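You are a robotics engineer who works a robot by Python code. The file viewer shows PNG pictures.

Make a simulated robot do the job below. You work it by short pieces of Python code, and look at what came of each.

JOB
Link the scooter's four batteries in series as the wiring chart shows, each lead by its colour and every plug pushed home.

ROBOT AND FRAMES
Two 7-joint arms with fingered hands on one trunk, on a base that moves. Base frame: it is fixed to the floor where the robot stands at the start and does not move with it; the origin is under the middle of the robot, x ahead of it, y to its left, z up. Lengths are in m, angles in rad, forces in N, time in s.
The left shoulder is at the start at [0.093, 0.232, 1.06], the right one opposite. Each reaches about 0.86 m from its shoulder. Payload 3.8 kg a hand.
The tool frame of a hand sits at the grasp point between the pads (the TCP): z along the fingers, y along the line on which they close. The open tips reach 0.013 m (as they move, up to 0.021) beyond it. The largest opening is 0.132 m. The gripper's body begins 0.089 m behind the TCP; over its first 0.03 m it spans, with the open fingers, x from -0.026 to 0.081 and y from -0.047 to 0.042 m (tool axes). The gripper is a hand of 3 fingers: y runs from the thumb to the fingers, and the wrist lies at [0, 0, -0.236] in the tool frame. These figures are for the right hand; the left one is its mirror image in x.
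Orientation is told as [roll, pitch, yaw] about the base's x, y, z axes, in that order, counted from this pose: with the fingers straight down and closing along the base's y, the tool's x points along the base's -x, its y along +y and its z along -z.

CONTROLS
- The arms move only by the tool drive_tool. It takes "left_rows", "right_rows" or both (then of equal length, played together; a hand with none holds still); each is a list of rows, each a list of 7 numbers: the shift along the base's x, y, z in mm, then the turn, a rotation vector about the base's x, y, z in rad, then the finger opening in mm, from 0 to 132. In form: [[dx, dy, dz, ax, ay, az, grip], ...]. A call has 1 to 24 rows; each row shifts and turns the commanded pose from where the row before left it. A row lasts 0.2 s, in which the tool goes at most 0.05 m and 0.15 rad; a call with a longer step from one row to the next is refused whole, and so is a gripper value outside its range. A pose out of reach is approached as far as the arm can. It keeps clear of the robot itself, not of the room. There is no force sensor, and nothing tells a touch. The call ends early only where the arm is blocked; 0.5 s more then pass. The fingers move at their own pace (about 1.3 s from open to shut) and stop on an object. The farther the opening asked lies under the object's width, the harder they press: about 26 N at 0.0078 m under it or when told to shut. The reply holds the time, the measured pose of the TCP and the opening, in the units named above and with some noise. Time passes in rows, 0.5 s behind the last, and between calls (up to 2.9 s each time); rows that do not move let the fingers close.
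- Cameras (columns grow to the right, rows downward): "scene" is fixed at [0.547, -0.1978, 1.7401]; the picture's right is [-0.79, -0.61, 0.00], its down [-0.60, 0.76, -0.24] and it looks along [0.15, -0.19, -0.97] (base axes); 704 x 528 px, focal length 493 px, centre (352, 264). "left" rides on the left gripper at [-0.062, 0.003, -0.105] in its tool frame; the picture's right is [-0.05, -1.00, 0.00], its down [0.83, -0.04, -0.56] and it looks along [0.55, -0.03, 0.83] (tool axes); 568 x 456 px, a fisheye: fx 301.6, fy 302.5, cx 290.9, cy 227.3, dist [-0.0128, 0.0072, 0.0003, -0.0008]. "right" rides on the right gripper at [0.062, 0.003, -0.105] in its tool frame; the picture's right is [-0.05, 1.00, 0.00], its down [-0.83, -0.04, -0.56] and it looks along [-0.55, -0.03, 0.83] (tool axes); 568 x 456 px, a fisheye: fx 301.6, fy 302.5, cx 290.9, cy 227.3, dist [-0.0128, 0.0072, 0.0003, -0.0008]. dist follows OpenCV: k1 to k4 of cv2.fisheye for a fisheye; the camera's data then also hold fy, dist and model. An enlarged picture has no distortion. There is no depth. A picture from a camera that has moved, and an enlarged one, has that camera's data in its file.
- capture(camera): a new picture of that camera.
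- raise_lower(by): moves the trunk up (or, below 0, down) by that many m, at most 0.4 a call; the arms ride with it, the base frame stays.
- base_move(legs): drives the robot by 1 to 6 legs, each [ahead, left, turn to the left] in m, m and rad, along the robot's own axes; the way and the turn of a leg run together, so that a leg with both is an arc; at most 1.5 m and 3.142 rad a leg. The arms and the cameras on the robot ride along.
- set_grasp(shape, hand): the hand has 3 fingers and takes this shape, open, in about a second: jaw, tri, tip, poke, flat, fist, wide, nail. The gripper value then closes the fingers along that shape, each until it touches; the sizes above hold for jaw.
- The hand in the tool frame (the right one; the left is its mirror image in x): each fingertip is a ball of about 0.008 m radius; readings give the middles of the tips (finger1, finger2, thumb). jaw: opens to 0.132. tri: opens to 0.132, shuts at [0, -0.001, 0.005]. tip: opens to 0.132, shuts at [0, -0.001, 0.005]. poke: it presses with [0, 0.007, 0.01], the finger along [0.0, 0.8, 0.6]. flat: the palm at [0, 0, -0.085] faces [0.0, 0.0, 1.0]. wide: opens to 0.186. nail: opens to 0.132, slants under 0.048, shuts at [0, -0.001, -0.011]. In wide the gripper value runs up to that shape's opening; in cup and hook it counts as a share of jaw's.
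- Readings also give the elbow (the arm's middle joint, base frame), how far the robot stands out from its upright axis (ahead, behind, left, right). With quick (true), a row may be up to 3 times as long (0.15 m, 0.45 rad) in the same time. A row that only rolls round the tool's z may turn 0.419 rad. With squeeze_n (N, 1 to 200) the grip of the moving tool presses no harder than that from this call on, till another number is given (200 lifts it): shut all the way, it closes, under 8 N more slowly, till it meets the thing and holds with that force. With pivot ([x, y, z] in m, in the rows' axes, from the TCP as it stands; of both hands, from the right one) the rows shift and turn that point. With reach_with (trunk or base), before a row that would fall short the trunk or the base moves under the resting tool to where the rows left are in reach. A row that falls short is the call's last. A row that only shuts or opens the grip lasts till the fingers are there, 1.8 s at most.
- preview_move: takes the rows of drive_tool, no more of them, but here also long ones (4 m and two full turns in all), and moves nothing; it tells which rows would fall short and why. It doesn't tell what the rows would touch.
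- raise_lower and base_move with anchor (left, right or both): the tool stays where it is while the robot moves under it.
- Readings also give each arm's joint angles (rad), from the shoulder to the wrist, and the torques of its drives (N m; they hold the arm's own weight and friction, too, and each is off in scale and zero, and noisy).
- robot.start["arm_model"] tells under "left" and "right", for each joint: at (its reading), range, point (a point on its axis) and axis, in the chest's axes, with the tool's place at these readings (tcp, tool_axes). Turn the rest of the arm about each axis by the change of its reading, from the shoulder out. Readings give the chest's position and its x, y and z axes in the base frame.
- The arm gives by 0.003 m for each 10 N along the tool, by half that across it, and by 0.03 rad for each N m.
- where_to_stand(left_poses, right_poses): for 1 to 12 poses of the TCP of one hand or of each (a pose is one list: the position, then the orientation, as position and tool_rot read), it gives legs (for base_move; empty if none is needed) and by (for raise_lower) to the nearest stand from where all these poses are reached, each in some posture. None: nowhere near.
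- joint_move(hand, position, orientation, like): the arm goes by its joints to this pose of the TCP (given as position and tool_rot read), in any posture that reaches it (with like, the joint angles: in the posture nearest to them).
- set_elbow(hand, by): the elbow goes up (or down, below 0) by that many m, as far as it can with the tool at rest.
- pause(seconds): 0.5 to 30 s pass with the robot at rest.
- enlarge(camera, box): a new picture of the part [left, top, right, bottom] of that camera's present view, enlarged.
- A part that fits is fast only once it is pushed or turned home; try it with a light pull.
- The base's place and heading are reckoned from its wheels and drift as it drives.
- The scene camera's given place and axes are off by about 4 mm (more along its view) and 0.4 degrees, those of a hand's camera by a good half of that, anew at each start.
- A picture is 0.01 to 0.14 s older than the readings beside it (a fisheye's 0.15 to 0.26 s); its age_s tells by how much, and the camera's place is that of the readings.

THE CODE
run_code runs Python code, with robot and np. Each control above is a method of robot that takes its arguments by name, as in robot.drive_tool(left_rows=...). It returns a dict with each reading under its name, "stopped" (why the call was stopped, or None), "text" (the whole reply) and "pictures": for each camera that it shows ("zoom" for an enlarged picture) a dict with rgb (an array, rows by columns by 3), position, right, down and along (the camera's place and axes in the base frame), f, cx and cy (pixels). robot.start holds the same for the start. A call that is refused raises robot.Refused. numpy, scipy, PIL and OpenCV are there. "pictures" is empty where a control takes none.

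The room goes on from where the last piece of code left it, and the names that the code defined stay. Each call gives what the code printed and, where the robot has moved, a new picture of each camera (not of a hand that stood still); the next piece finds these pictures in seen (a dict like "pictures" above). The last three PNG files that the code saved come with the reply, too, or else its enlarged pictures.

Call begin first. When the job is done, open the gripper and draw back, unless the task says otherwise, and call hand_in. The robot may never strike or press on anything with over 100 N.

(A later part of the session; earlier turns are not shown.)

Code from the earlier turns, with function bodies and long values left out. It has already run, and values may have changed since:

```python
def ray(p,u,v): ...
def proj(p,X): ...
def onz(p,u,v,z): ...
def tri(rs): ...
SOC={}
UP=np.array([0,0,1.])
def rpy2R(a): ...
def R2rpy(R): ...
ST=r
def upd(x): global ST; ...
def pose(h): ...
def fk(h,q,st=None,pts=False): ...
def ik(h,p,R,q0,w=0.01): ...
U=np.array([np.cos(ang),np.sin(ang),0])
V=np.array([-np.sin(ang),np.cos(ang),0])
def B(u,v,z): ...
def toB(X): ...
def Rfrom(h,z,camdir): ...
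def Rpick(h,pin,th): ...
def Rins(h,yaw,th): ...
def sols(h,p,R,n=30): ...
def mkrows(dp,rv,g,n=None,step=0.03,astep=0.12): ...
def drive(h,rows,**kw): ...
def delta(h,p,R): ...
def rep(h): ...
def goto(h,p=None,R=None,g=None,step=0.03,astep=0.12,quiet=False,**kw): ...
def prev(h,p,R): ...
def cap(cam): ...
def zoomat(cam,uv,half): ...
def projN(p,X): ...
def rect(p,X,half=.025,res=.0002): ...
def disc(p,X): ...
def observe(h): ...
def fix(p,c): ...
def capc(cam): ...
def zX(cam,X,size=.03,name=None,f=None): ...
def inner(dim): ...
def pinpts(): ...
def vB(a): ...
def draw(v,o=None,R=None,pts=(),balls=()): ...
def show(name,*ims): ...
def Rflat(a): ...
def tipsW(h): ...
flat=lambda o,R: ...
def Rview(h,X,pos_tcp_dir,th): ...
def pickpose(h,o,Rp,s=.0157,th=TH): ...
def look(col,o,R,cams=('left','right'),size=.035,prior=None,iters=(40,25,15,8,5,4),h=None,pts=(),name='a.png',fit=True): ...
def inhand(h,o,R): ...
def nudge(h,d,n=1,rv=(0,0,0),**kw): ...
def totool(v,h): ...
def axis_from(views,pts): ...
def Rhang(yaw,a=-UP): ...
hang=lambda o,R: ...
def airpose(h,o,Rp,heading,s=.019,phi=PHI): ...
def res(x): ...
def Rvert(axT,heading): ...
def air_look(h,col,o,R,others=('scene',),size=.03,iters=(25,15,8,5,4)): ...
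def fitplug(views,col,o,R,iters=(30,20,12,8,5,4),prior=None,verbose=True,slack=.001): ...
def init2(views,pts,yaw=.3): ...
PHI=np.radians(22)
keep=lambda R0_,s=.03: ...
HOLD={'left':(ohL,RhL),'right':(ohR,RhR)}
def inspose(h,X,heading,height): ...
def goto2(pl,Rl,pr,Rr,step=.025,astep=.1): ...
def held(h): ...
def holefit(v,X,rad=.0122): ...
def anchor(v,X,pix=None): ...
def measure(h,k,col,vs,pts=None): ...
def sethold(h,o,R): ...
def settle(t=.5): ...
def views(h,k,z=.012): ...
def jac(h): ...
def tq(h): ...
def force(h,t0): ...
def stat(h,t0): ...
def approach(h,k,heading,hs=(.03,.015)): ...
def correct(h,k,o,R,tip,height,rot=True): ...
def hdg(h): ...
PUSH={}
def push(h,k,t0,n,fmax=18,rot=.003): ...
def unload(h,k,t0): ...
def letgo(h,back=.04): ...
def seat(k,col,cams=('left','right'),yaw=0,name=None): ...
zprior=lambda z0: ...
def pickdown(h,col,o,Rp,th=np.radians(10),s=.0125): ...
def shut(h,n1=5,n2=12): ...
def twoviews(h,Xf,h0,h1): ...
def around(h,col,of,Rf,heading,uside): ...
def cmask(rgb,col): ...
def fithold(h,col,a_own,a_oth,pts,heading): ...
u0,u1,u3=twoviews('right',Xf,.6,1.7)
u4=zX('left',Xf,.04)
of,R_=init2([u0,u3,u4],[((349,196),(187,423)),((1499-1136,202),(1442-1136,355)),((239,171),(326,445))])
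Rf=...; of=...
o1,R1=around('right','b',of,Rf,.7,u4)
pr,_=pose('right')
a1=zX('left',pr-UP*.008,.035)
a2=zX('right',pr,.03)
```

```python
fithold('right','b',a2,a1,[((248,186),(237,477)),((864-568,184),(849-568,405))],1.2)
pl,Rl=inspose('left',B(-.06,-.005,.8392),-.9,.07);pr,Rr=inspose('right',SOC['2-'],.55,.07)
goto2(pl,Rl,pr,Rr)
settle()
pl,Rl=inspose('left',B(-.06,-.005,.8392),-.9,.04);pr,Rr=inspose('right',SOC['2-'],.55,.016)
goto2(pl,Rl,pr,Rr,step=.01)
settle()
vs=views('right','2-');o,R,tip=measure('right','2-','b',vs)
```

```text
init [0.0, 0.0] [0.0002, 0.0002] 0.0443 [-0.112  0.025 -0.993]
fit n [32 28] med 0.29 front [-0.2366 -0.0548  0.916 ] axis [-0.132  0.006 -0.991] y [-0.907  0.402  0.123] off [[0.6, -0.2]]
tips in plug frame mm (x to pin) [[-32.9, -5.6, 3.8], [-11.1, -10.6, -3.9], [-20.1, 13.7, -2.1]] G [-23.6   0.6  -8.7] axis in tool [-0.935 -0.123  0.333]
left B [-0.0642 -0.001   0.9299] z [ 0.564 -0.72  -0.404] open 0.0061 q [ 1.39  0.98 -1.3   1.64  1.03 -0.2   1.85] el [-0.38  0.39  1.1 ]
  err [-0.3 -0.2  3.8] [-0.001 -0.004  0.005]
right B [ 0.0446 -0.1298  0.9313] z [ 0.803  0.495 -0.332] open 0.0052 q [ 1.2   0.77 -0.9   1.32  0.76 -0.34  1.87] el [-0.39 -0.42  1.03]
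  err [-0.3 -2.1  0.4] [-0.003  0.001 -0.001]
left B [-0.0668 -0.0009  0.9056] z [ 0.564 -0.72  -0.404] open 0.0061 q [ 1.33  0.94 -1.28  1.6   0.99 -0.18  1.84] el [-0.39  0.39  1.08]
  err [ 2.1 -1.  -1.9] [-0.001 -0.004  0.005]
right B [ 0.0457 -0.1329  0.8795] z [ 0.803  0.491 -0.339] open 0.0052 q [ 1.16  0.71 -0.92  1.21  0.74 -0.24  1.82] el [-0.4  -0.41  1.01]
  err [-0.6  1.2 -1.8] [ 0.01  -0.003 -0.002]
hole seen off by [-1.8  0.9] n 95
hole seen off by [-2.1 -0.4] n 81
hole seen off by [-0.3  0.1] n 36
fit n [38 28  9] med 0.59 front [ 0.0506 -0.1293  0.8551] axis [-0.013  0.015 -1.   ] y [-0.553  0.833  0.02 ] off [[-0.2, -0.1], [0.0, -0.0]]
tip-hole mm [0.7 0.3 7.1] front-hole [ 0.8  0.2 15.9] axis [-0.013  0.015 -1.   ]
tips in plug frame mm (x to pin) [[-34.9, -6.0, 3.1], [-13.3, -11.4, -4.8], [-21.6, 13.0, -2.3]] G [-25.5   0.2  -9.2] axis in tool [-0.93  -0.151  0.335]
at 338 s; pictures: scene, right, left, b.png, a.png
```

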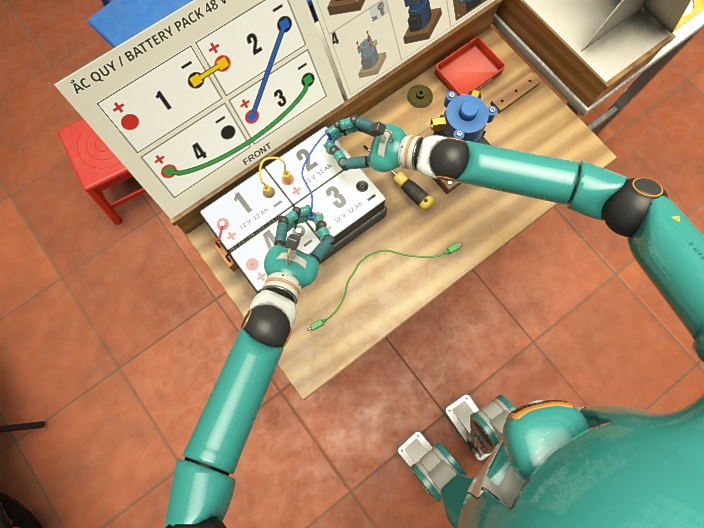

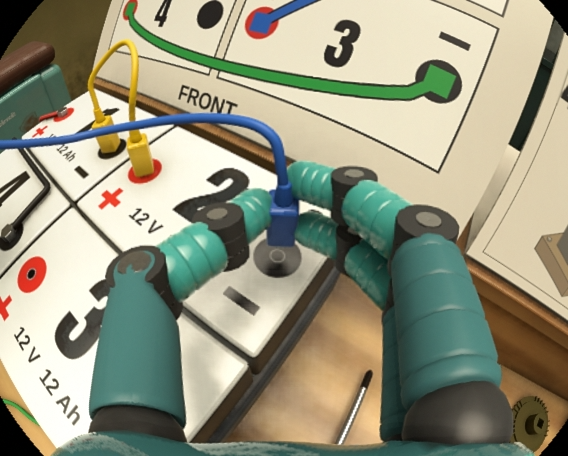

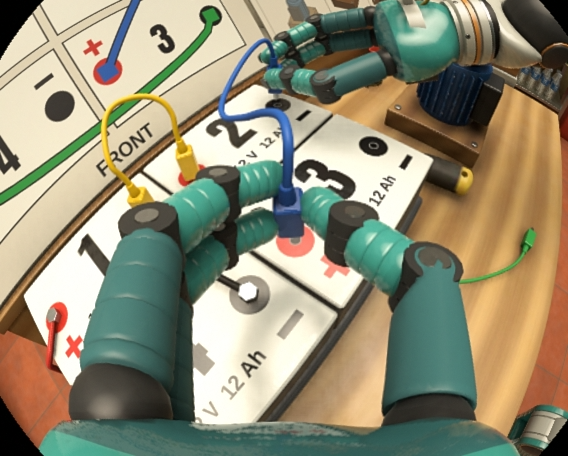

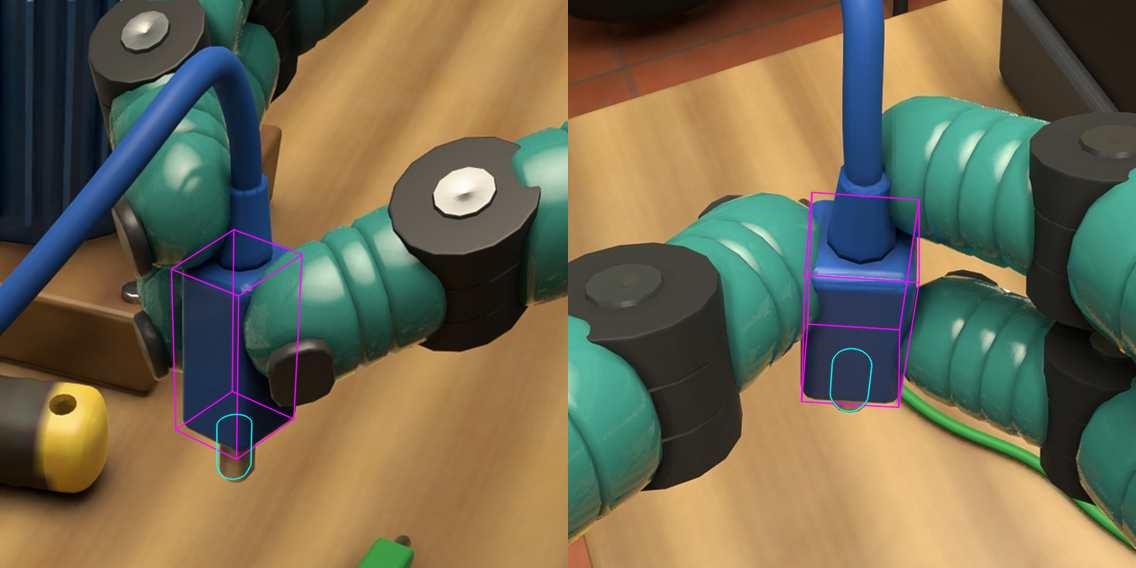

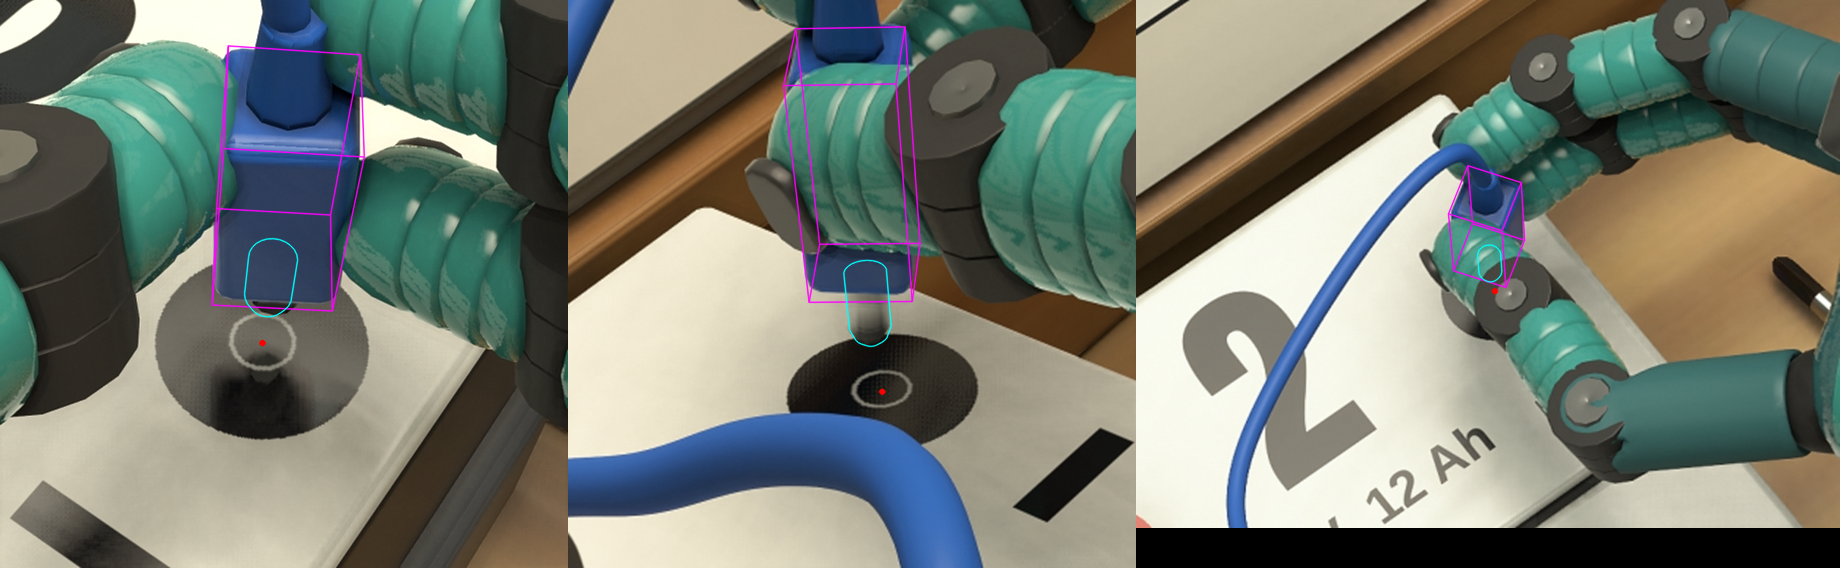

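```python
correct('right','2-',o,R,tip,.002)
vs=views('right','2-');o,R,tip=measure('right','2-','b',vs);t0=tq('right')
if np.linalg.norm((tip-SOC['2-'])[:2])<.002 and tip[2]>SOC['2-'][2]:
    correct('right','2-',o,R,tip,.0012,rot=False);t0=tq('right')
    nudge('right',-UP*.004,3);stat('right',t0)
    vs=views('right','2-');o,R,tip=measure('right','2-','b',vs)
```

```text
hole seen off by [-1.9  0.3] n 72
hole seen off by [-2.2 -0.3] n 83
hole seen off by [-0.3  0.1] n 42
fit n [32 26 10] med 0.59 front [ 0.0499 -0.1305  0.8504] axis [-0.005 -0.    -1.   ] y [-0.538  0.843  0.003] off [[-0.2, -0.1], [0.0, -0.0]]
tip-hole mm [ 0.  -1.   2.4] front-hole [ 0.1 -1.  11.2] axis [-0.005 -0.    -1.   ]
tips in plug frame mm (x to pin) [[-33.5, -6.6, 2.7], [-11.8, -12.2, -5.0], [-20.0, 12.3, -3.0]] G [-24.   -0.6  -9.7] axis in tool [-0.932 -0.151  0.328]
[ 0.0444 -0.1339  0.8693] [-0.002  0.002 -1.   ] F [ 1.5  1.7 -4.3] 0.0048 None
hole seen off by [ 0.7 -0.4] n 63
hole seen off by [-2.3 -0.3] n 73
hole seen off by [-0.3  0.1] n 35
fit n [31 25  9] med 0.45 front [ 0.0486 -0.1291  0.8469] axis [ 0.003  0.001 -1.   ] y [-0.531  0.848 -0.001] off [[-0.2, -0.1], [0.1, 0.0]]
tip-hole mm [-1.2  0.5 -1. ] front-hole [-1.2  0.5  7.8] axis [ 0.003  0.001 -1.   ]
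tips in plug frame mm (x to pin) [[-32.9, -7.8, 3.3], [-11.1, -13.0, -4.9], [-19.6, 11.1, -2.5]] G [-23.5  -1.9  -9.2] axis in tool [-0.932 -0.148  0.331]
at 341 s; pictures: scene, right, a.png
```

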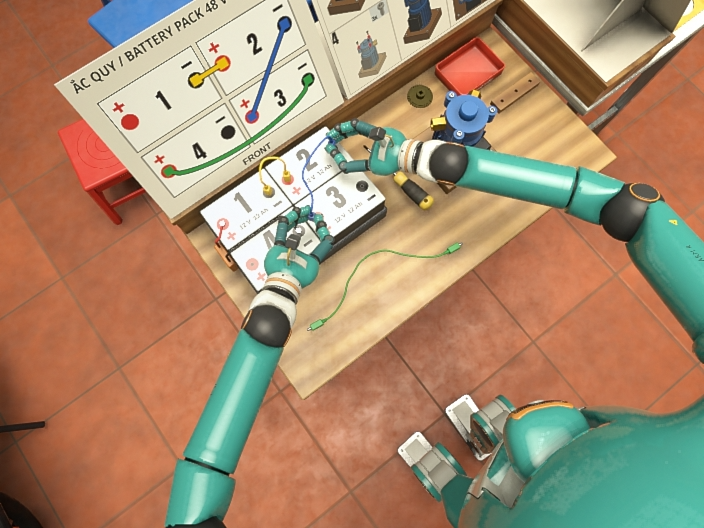

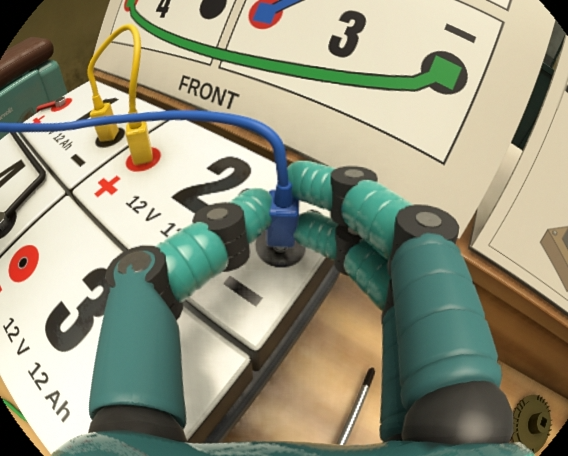

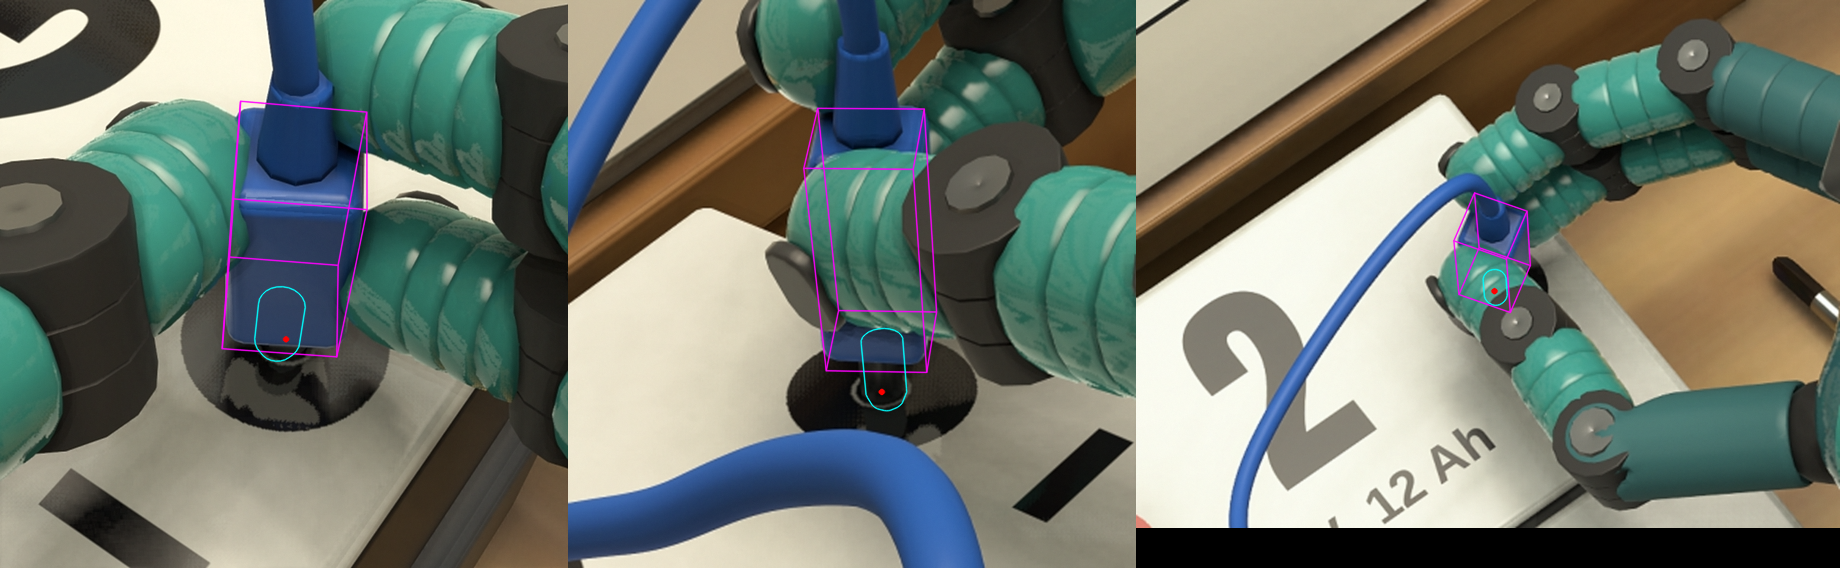

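```python
sethold('right',o,R);nudge('right',U*.001-V*.0004+UP*.0005);stat('right',t0)
push('right','2-',t0,5)
vs=views('right','2-');o,R,tip=measure('right','2-','b',vs)
```

```text
[ 0.0443 -0.1322  0.87  ] [ 0.001  0.001 -1.   ] F [ 2.4  1.3 -3.8] 0.0054 None
[ 0.0451 -0.1324  0.8687] [ 0.003  0.002 -1.   ] F [ 3.6  2.  -5.5] 0.005 None
[ 0.0453 -0.1328  0.8667] [ 0.    -0.003 -1.   ] F [ 3.9  2.2 -6.7] 0.005 None
[ 0.0449 -0.1326  0.8664] [ 0.002 -0.001 -1.   ] F [ 8.3  5.  -9.1] 0.005 None
[ 0.0456 -0.1327  0.8656] [-0.001  0.001 -1.   ] F [  4.4   3.2 -10.6] 0.0051 None
[ 0.0441 -0.1314  0.8664] [-0.002  0.001 -1.   ] F [  8.1   4.8 -13.3] 0.0051 None
hole seen off by [-1.2  0.9] n 54
hole seen off by [-0.8  2.1] n 47
hole seen off by [-0.3  0.1] n 34
fit n [27 25  8] med 0.5 front [ 0.049  -0.1293  0.8435] axis [-0.03   0.006 -1.   ] y [-0.528  0.849  0.021] off [[-0.2, -0.0], [0.1, -0.0]]
tip-hole mm [-1.1  0.2 -4.4] front-hole [-0.8  0.2  4.4] axis [-0.03   0.006 -1.   ]
tips in plug frame mm (x to pin) [[-33.5, -4.3, 3.4], [-11.7, -9.9, -4.3], [-19.6, 12.4, -3.2]] G [-23.7   1.4  -8.9] axis in tool [-0.935 -0.168  0.311]
at 344 s; pictures: scene, right, a.png
```

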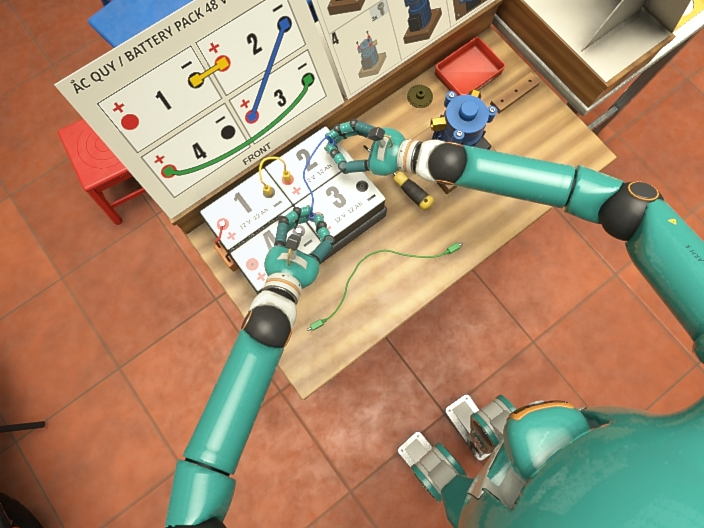

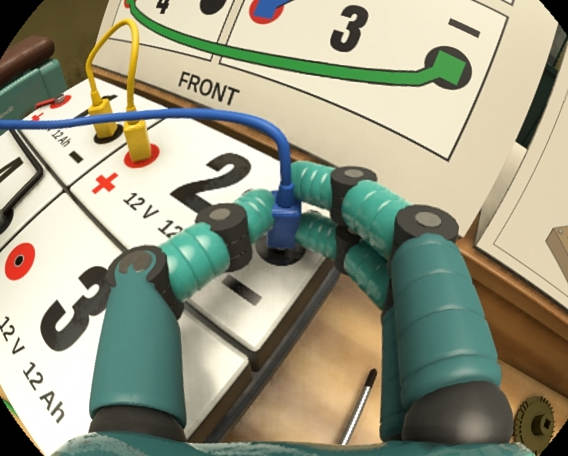

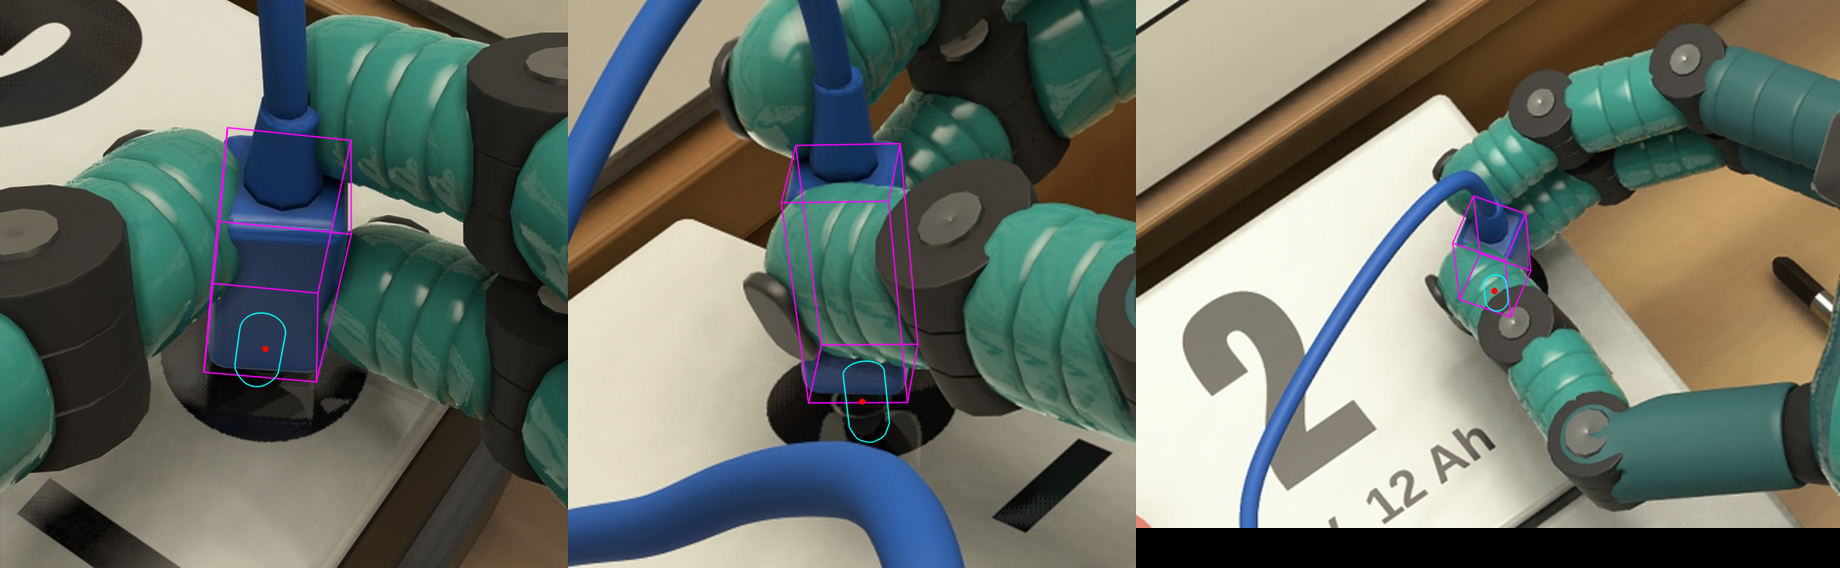

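```python
push('right','2-',t0,9,fmax=22)
vs=views('right','2-');o,R,tip=measure('right','2-','b',vs)
```

```text
[ 0.0459 -0.1326  0.8632] [-0.01  -0.004 -1.   ] F [  6.6   3.4 -11.1] 0.0051 None
[ 0.0461 -0.1327  0.8627] [-0.01  -0.004 -1.   ] F [  7.5   4.3 -11.6] 0.0051 None
[ 0.0448 -0.1317  0.8619] [-0.009 -0.01  -1.   ] F [  2.3   2.8 -13. ] 0.0051 None
[ 0.0449 -0.1316  0.8617] [-0.007 -0.008 -1.   ] F [  9.6   5.  -17.2] 0.0051 None
[ 0.0451 -0.1316  0.8615] [-0.005 -0.007 -1.   ] F [ 11.4   6.1 -20.2] 0.005 None
[ 0.0451 -0.1314  0.8614] [-0.004 -0.009 -1.   ] F [ 13.2   7.8 -22.4] 0.0051 None
hole seen off by [-0.6  0.5] n 45
hole seen off by [ 0.5 -1.5] n 30
hole seen off by [-0.3  0.2] n 20
fit n [13  8  7] med 0.41 front [ 0.0485 -0.1296  0.8402] axis [-0.069 -0.005 -0.998] y [-0.538  0.842  0.033] off [[-0.0, -0.0], [-0.0, 0.0]]
tip-hole mm [-1.9 -0.1 -7.8] front-hole [-1.3 -0.1  1. ] axis [-0.069 -0.005 -0.998]
tips in plug frame mm (x to pin) [[-32.2, -4.5, 3.6], [-10.2, -10.4, -3.4], [-17.8, 12.0, -2.2]] G [-21.9   1.2  -8.2] axis in tool [-0.942 -0.186  0.28 ]
at 347 s; pictures: scene, right, a.png
```

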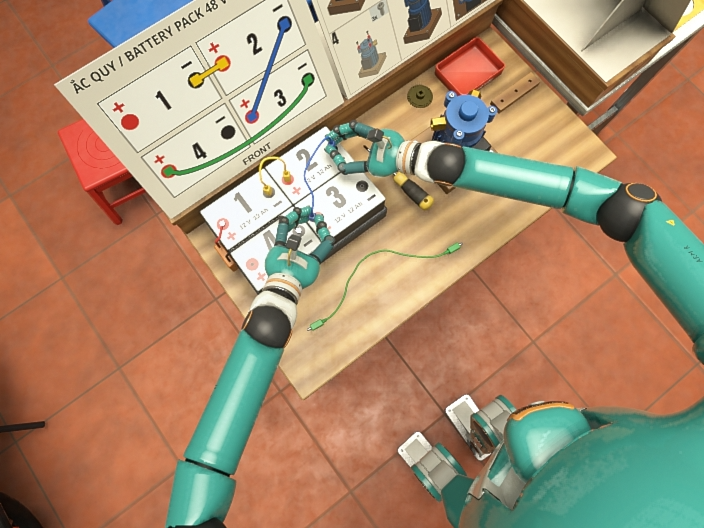

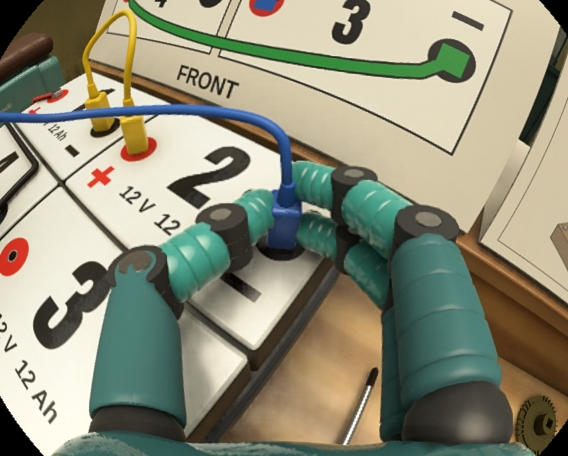

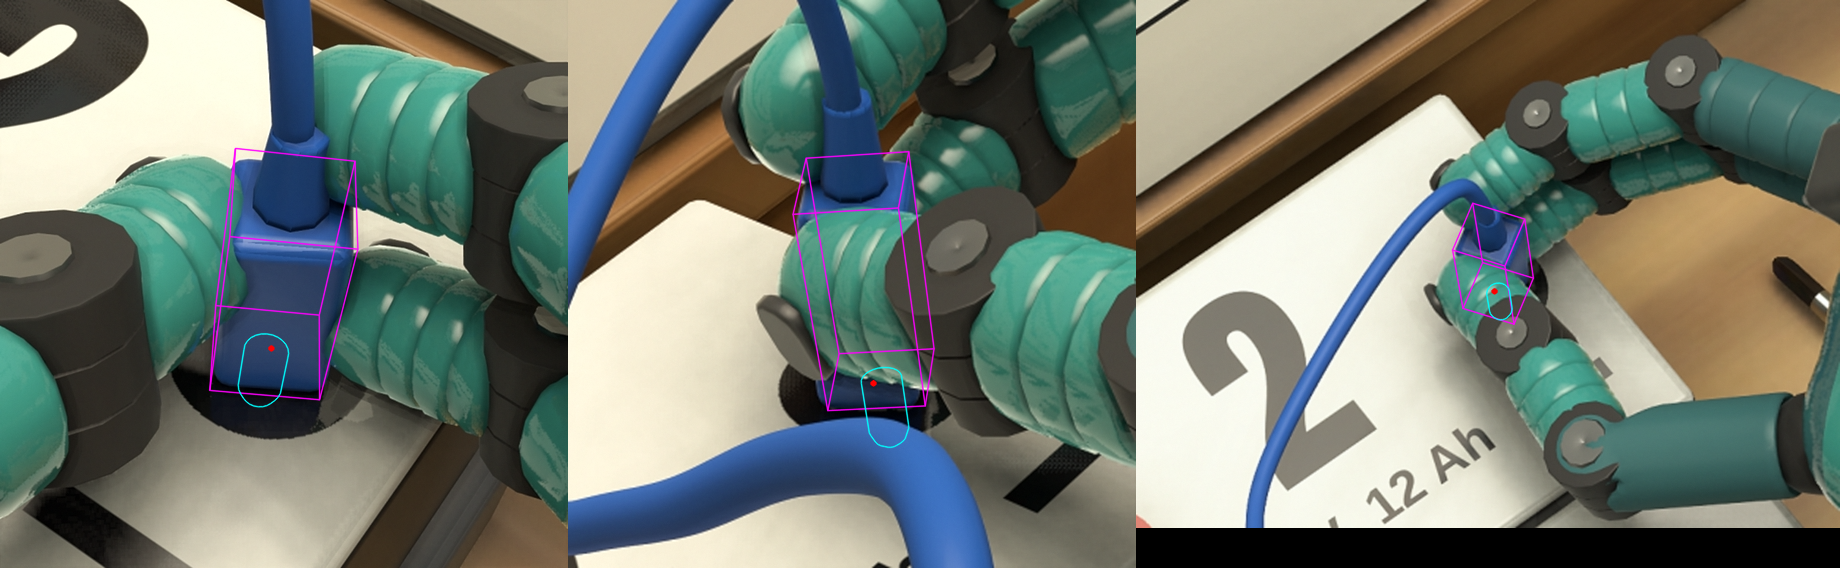

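```python
unload('right','2-',t0);letgo('right',.045)
goto('right',B(-.06,-.15,.89),Rins('right',.9,.25),g=50,step=.015)
settle()
show('b.png',*seat('2-','b',yaw=.55))
```

```text
[ 0.0447 -0.1316  0.8616] [ 0.012  0.003 -1.   ] F [  7.    5.4 -15.1] 0.0051 None
[ 0.0445 -0.1316  0.8619] [ 0.008  0.001 -1.   ] F [ 2.7  2.8 -8.9] 0.005 None
[ 0.0443 -0.1318  0.8622] [ 0.003 -0.002 -1.   ] F [-0.2  0.5 -3.3] 0.005 None
[ 0.0457 -0.1321  0.8611] [ 0.    -0.005 -1.   ] F [-5.6 -3.6  2.6] 0.0049 None
[ 0.0458 -0.1324  0.8613] [ 0.002 -0.004 -1.   ] F [2.7 0.1 0.6] 0.0047 None
right B [ 0.0439 -0.1334  0.8605] z [ 0.808  0.488 -0.33 ] open 0.0326 q [ 1.13  0.68 -0.9   1.18  0.71 -0.21  1.79] el [-0.4  -0.4   0.99]
right B [-0.061  -0.153   0.8913] z [ 0.601  0.76  -0.247] open 0.0499 q [ 1.36  1.08 -1.54  1.49  0.93  0.32  2.06] el [-0.41 -0.48  1.1 ]
  err mm [ 1.7  2.6 -1.3] rad [-0.003 -0.002 -0.001]
hole seen off by [ 0.5 -1.4] n 74
no hole 2
fit n [71 25] med 0.64 front [ 0.0487 -0.1284  0.8408] axis [-0.029  0.083 -0.996] y [0.869 0.495 0.016] off [[-0.0, 0.1]]
2- front above top mm [-1.1  1.2  1.6]
at 354 s; pictures: scene, right, b.png
```

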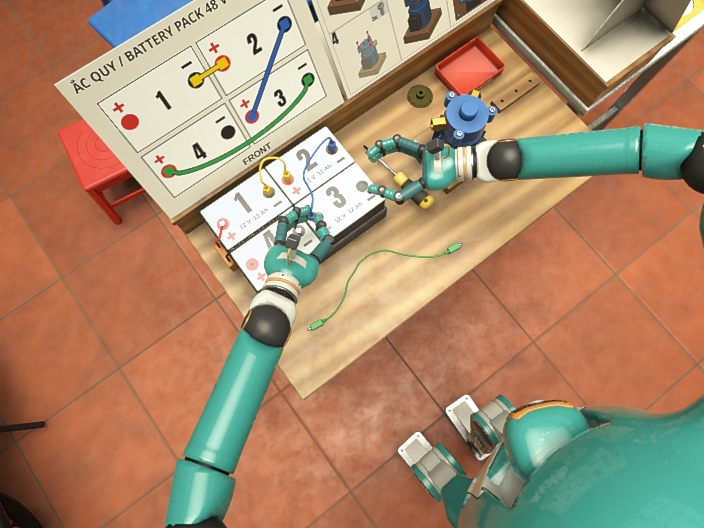

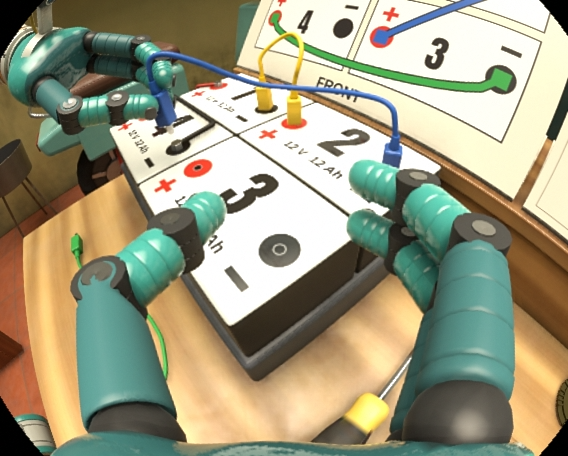

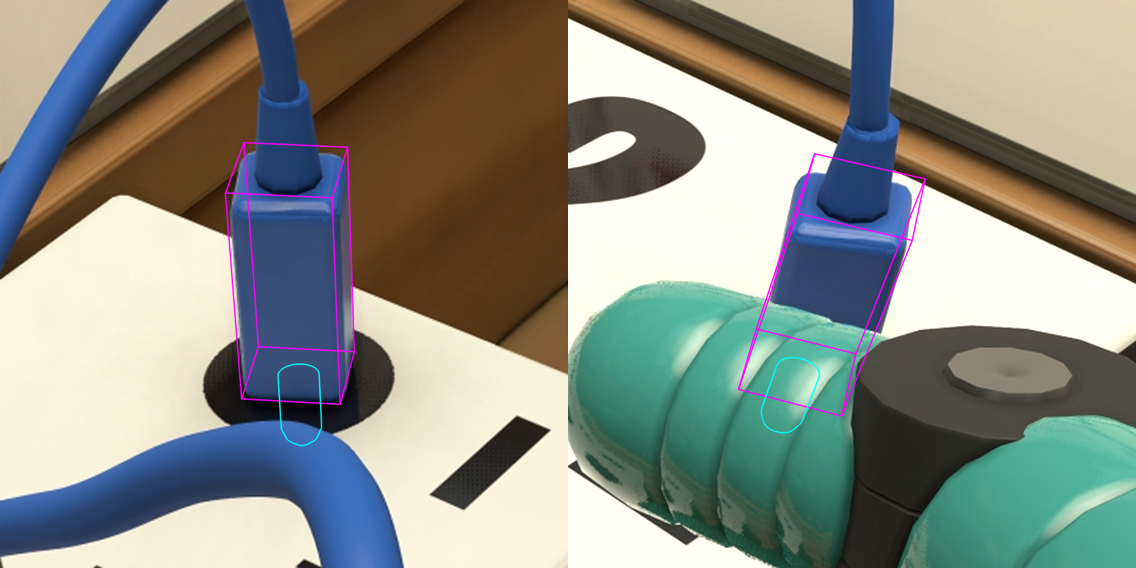

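```python
goto('right',B(-.075,-.115,.888),Rins('right',1.1,.25),step=.015)
approach('left','3+',-.9)
vs=views('left','3+');o,R,tip=measure('left','3+','b',vs)
```

```text
right B [-0.0737 -0.1132  0.888 ] z [ 0.439  0.864 -0.245] open 0.0499 q [ 1.51  0.99 -1.76  1.37  0.76  0.53  2.27] el [-0.38 -0.45  1.12]
  err mm [-1.7 -1.4  0. ] rad [-0.003 -0.     0.   ]
left B [-0.055  -0.017   0.8939] z [ 0.571 -0.718 -0.398] open 0.0061 q [ 1.33  0.88 -1.27  1.53  0.97 -0.17  1.82] el [-0.38  0.37  1.07]
  err mm [-0.5 -0.7 -0.3] rad [-0.     0.008  0.003]
left B [-0.0557 -0.0177  0.8779] z [ 0.57  -0.715 -0.404] open 0.0061 q [ 1.3   0.85 -1.26  1.51  0.96 -0.17  1.82] el [-0.38  0.37  1.06]
  err mm [ 0.4 -0.2  0.7] rad [-0.001 -0.005 -0.004]
hole seen off by [-0.9  0.6] n 80
hole seen off by [-0.9  1.3] n 111
hole seen off by [ 0.2 -0. ] n 39
fit n [34 46 13] med 0.31 front [-0.0506 -0.0235  0.8541] axis [ 0.022 -0.071 -0.997] y [ 0.774  0.632 -0.028] off [[0.1, -0.0], [0.0, 0.1]]
tip-hole mm [ 0.4 -2.6  6.2] front-hole [ 0.2 -2.  15. ] axis [ 0.022 -0.071 -0.997]
tips in plug frame mm (x to pin) [[-33.6, 7.0, 3.8], [-13.1, 11.9, -6.9], [-21.7, -14.0, -3.2]] G [-25.9  -1.   -9.1] axis in tool [ 0.877 -0.118  0.466]
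at 358 s; pictures: scene, right, left, a.png
```

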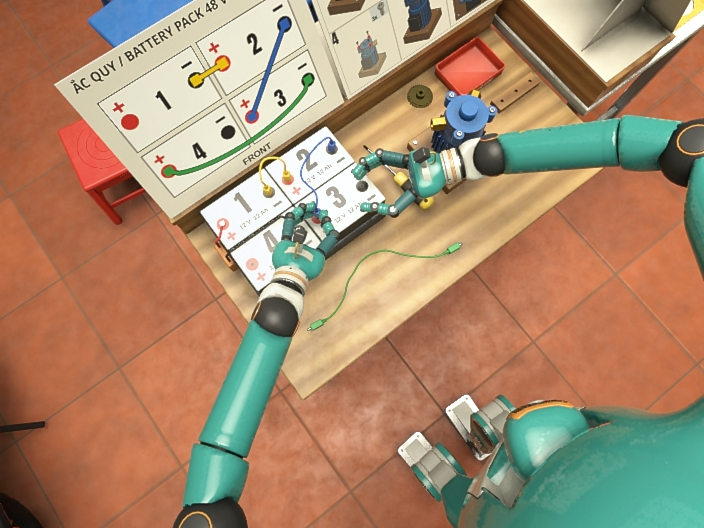

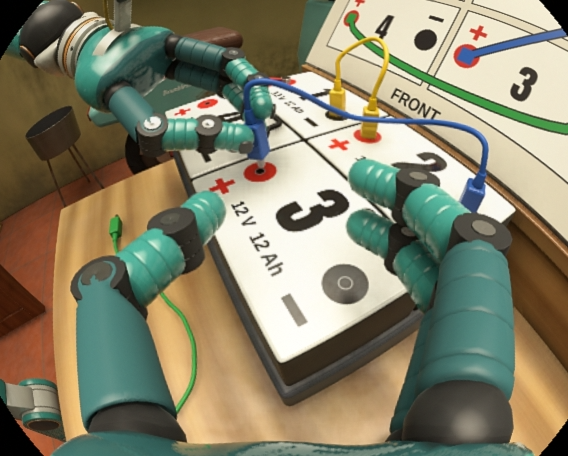

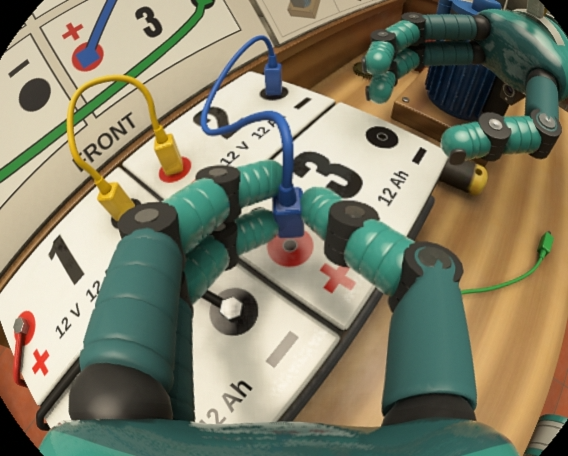

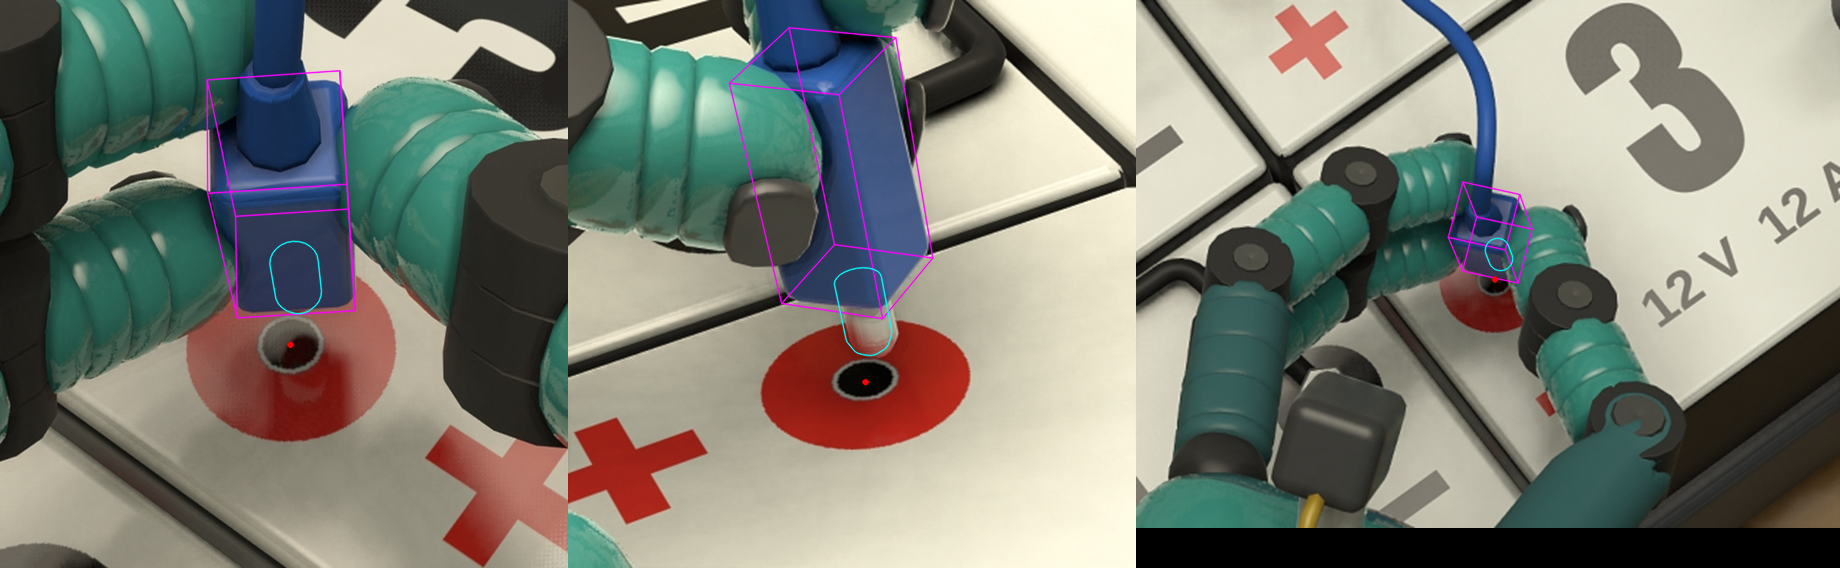

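```python
sethold('left',o,R)
o,R,tip=measure('left','3+','b',vs,[((275,78),None),(None,(308,349)),None])
correct('left','3+',o,R,tip,.0025)
vs=views('left','3+');o,R,tip=measure('left','3+','b',vs)
```

```text
hole seen off by [-0.9  0.6] n 80
hole seen off by [-0.9  1.3] n 111
hole seen off by [ 0.2 -0. ] n 39
fit n [33 49 12] med 0.69 front [-0.0504 -0.0237  0.8539] axis [ 0.057 -0.095 -0.994] y [ 0.783  0.622 -0.015] off [[0.2, -0.3], [0.0, -0.0]]
tip-hole mm [ 0.9 -3.1  6. ] front-hole [ 0.4 -2.2 14.7] axis [ 0.057 -0.095 -0.994]
tips in plug frame mm (x to pin) [[-33.6, 7.5, 4.8], [-13.5, 12.0, -6.8], [-22.2, -13.8, -2.3]] G [-26.5  -0.8  -8.3] axis in tool [ 0.859 -0.104  0.502]
hole seen off by [ 0.3 -1.9] n 57
hole seen off by [-0.9  1.5] n 110
hole seen off by [ 0.2 -0. ] n 37
fit n [34 48 15] med 0.55 front [-0.051  -0.0214  0.8507] axis [-0.022  0.01  -1.   ] y [ 0.773  0.634 -0.01 ] off [[0.1, -0.1], [0.0, 0.0]]
tip-hole mm [-0.4  0.2  2.7] front-hole [-0.2  0.1 11.5] axis [-0.022  0.01  -1.   ]
tips in plug frame mm (x to pin) [[-34.3, 5.4, 4.2], [-14.0, 10.4, -6.9], [-22.4, -15.6, -2.9]] G [-26.8  -2.6  -8.8] axis in tool [ 0.867 -0.121  0.483]
at 360 s; pictures: scene, left, a.png
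```

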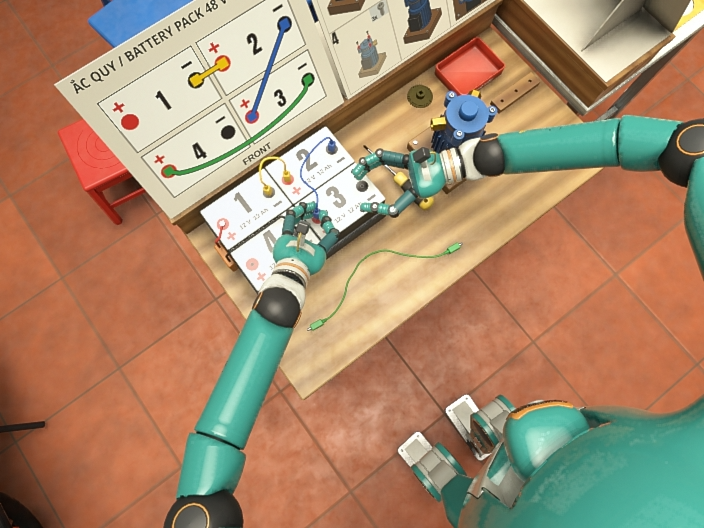

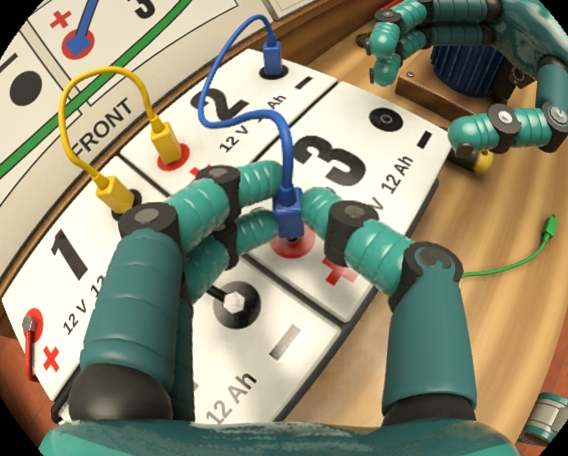

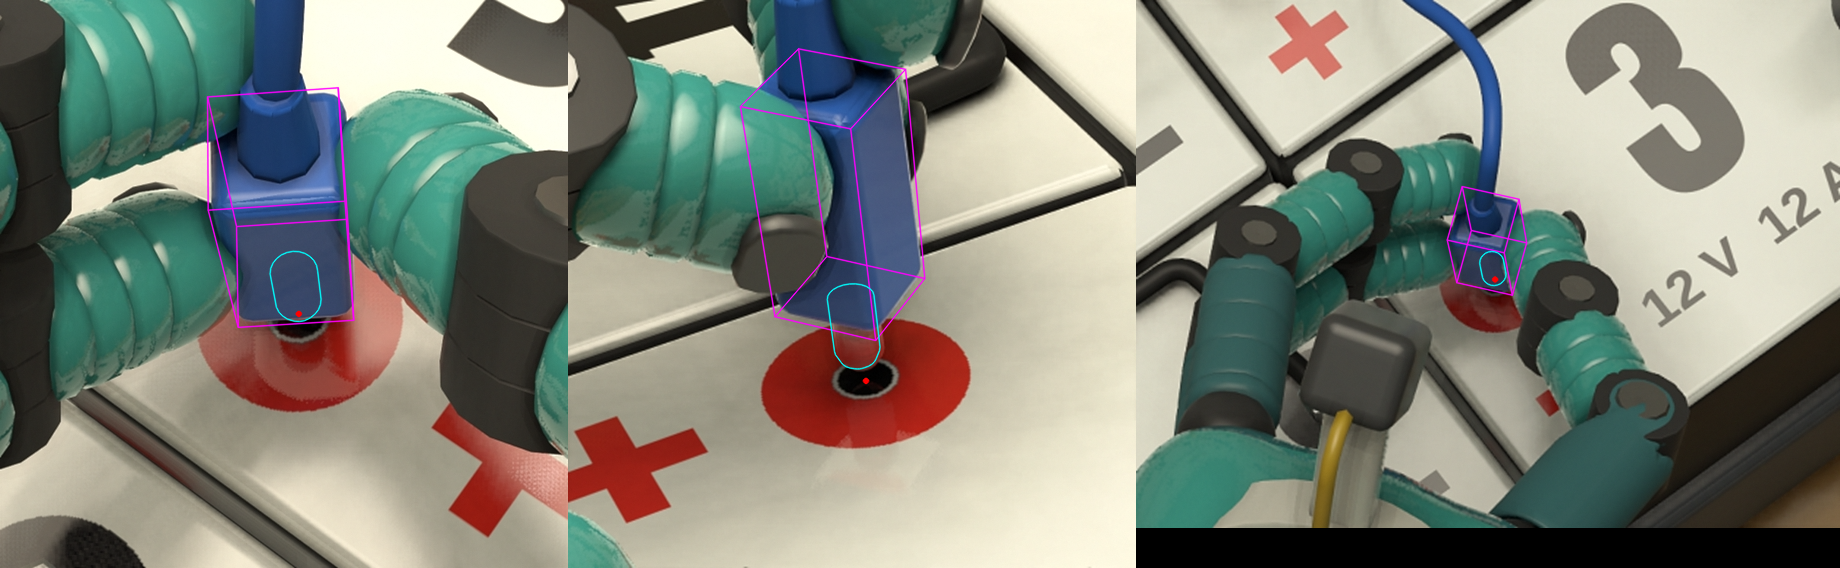

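```python
def push(h,k,t0,n,fmax=18,rot=.0025,sq=18):
    for i in range(n):
        rv=np.cross(hdg(h),-UP)*rot
        nudge(h,-UP*.002,rv=rv,pivot=list(map(float,SOC[k]-pose(h)[0])),squeeze_n=sq);stat(h,t0);PUSH[h]=PUSH.get(h,0)+rot
        if force(h,t0)[2]<-fmax or ST['stopped']: break
sethold('left',o,R);t0=tq('left')
nudge('left',-UP*.0055+U*.0002,4);stat('left',t0)
push('left','3+',t0,2,sq=12);push('left','3+',t0,2,sq=16)
vs=views('left','3+');o,R,tip=measure('left','3+','b',vs)
```

```text
[-0.0558 -0.0183  0.8717] [-0.022  0.01  -1.   ] F [-1.8 -0.9 -2.3] 0.0061 None
[-0.0561 -0.0179  0.8709] [-0.02   0.008 -1.   ] F [ 2.8 -4.  -6.3] 0.0067 None
[-0.0543 -0.0189  0.8694] [-0.019  0.007 -1.   ] F [ 0.8 -2.  -6.6] 0.0068 None
[-0.0548 -0.0196  0.8685] [-0.022  0.01  -1.   ] F [ 0.  -2.  -7.8] 0.0064 None
[-0.0555 -0.0179  0.8685] [-0.02   0.007 -1.   ] F [  3.1  -5.7 -11.1] 0.0067 None
hole seen off by [-1.  -0.8] n 50
hole seen off by [-0.2  0.8] n 91
hole seen off by [ 0.1 -0.1] n 34
fit n [32 43 14] med 0.48 front [-0.0508 -0.0215  0.8443] axis [-0.04   0.006 -0.999] y [ 0.784  0.621 -0.027] off [[0.3, -0.1], [-0.0, 0.1]]
tip-hole mm [-0.3  0.1 -3.7] front-hole [0.  0.  5.1] axis [-0.04   0.006 -0.999]
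tips in plug frame mm (x to pin) [[-33.4, 5.9, 3.4], [-12.5, 10.0, -7.3], [-20.2, -14.2, -5.0]] G [-25.6  -2.2  -9.4] axis in tool [ 0.87  -0.138  0.473]
at 363 s; pictures: scene, left, a.png
```

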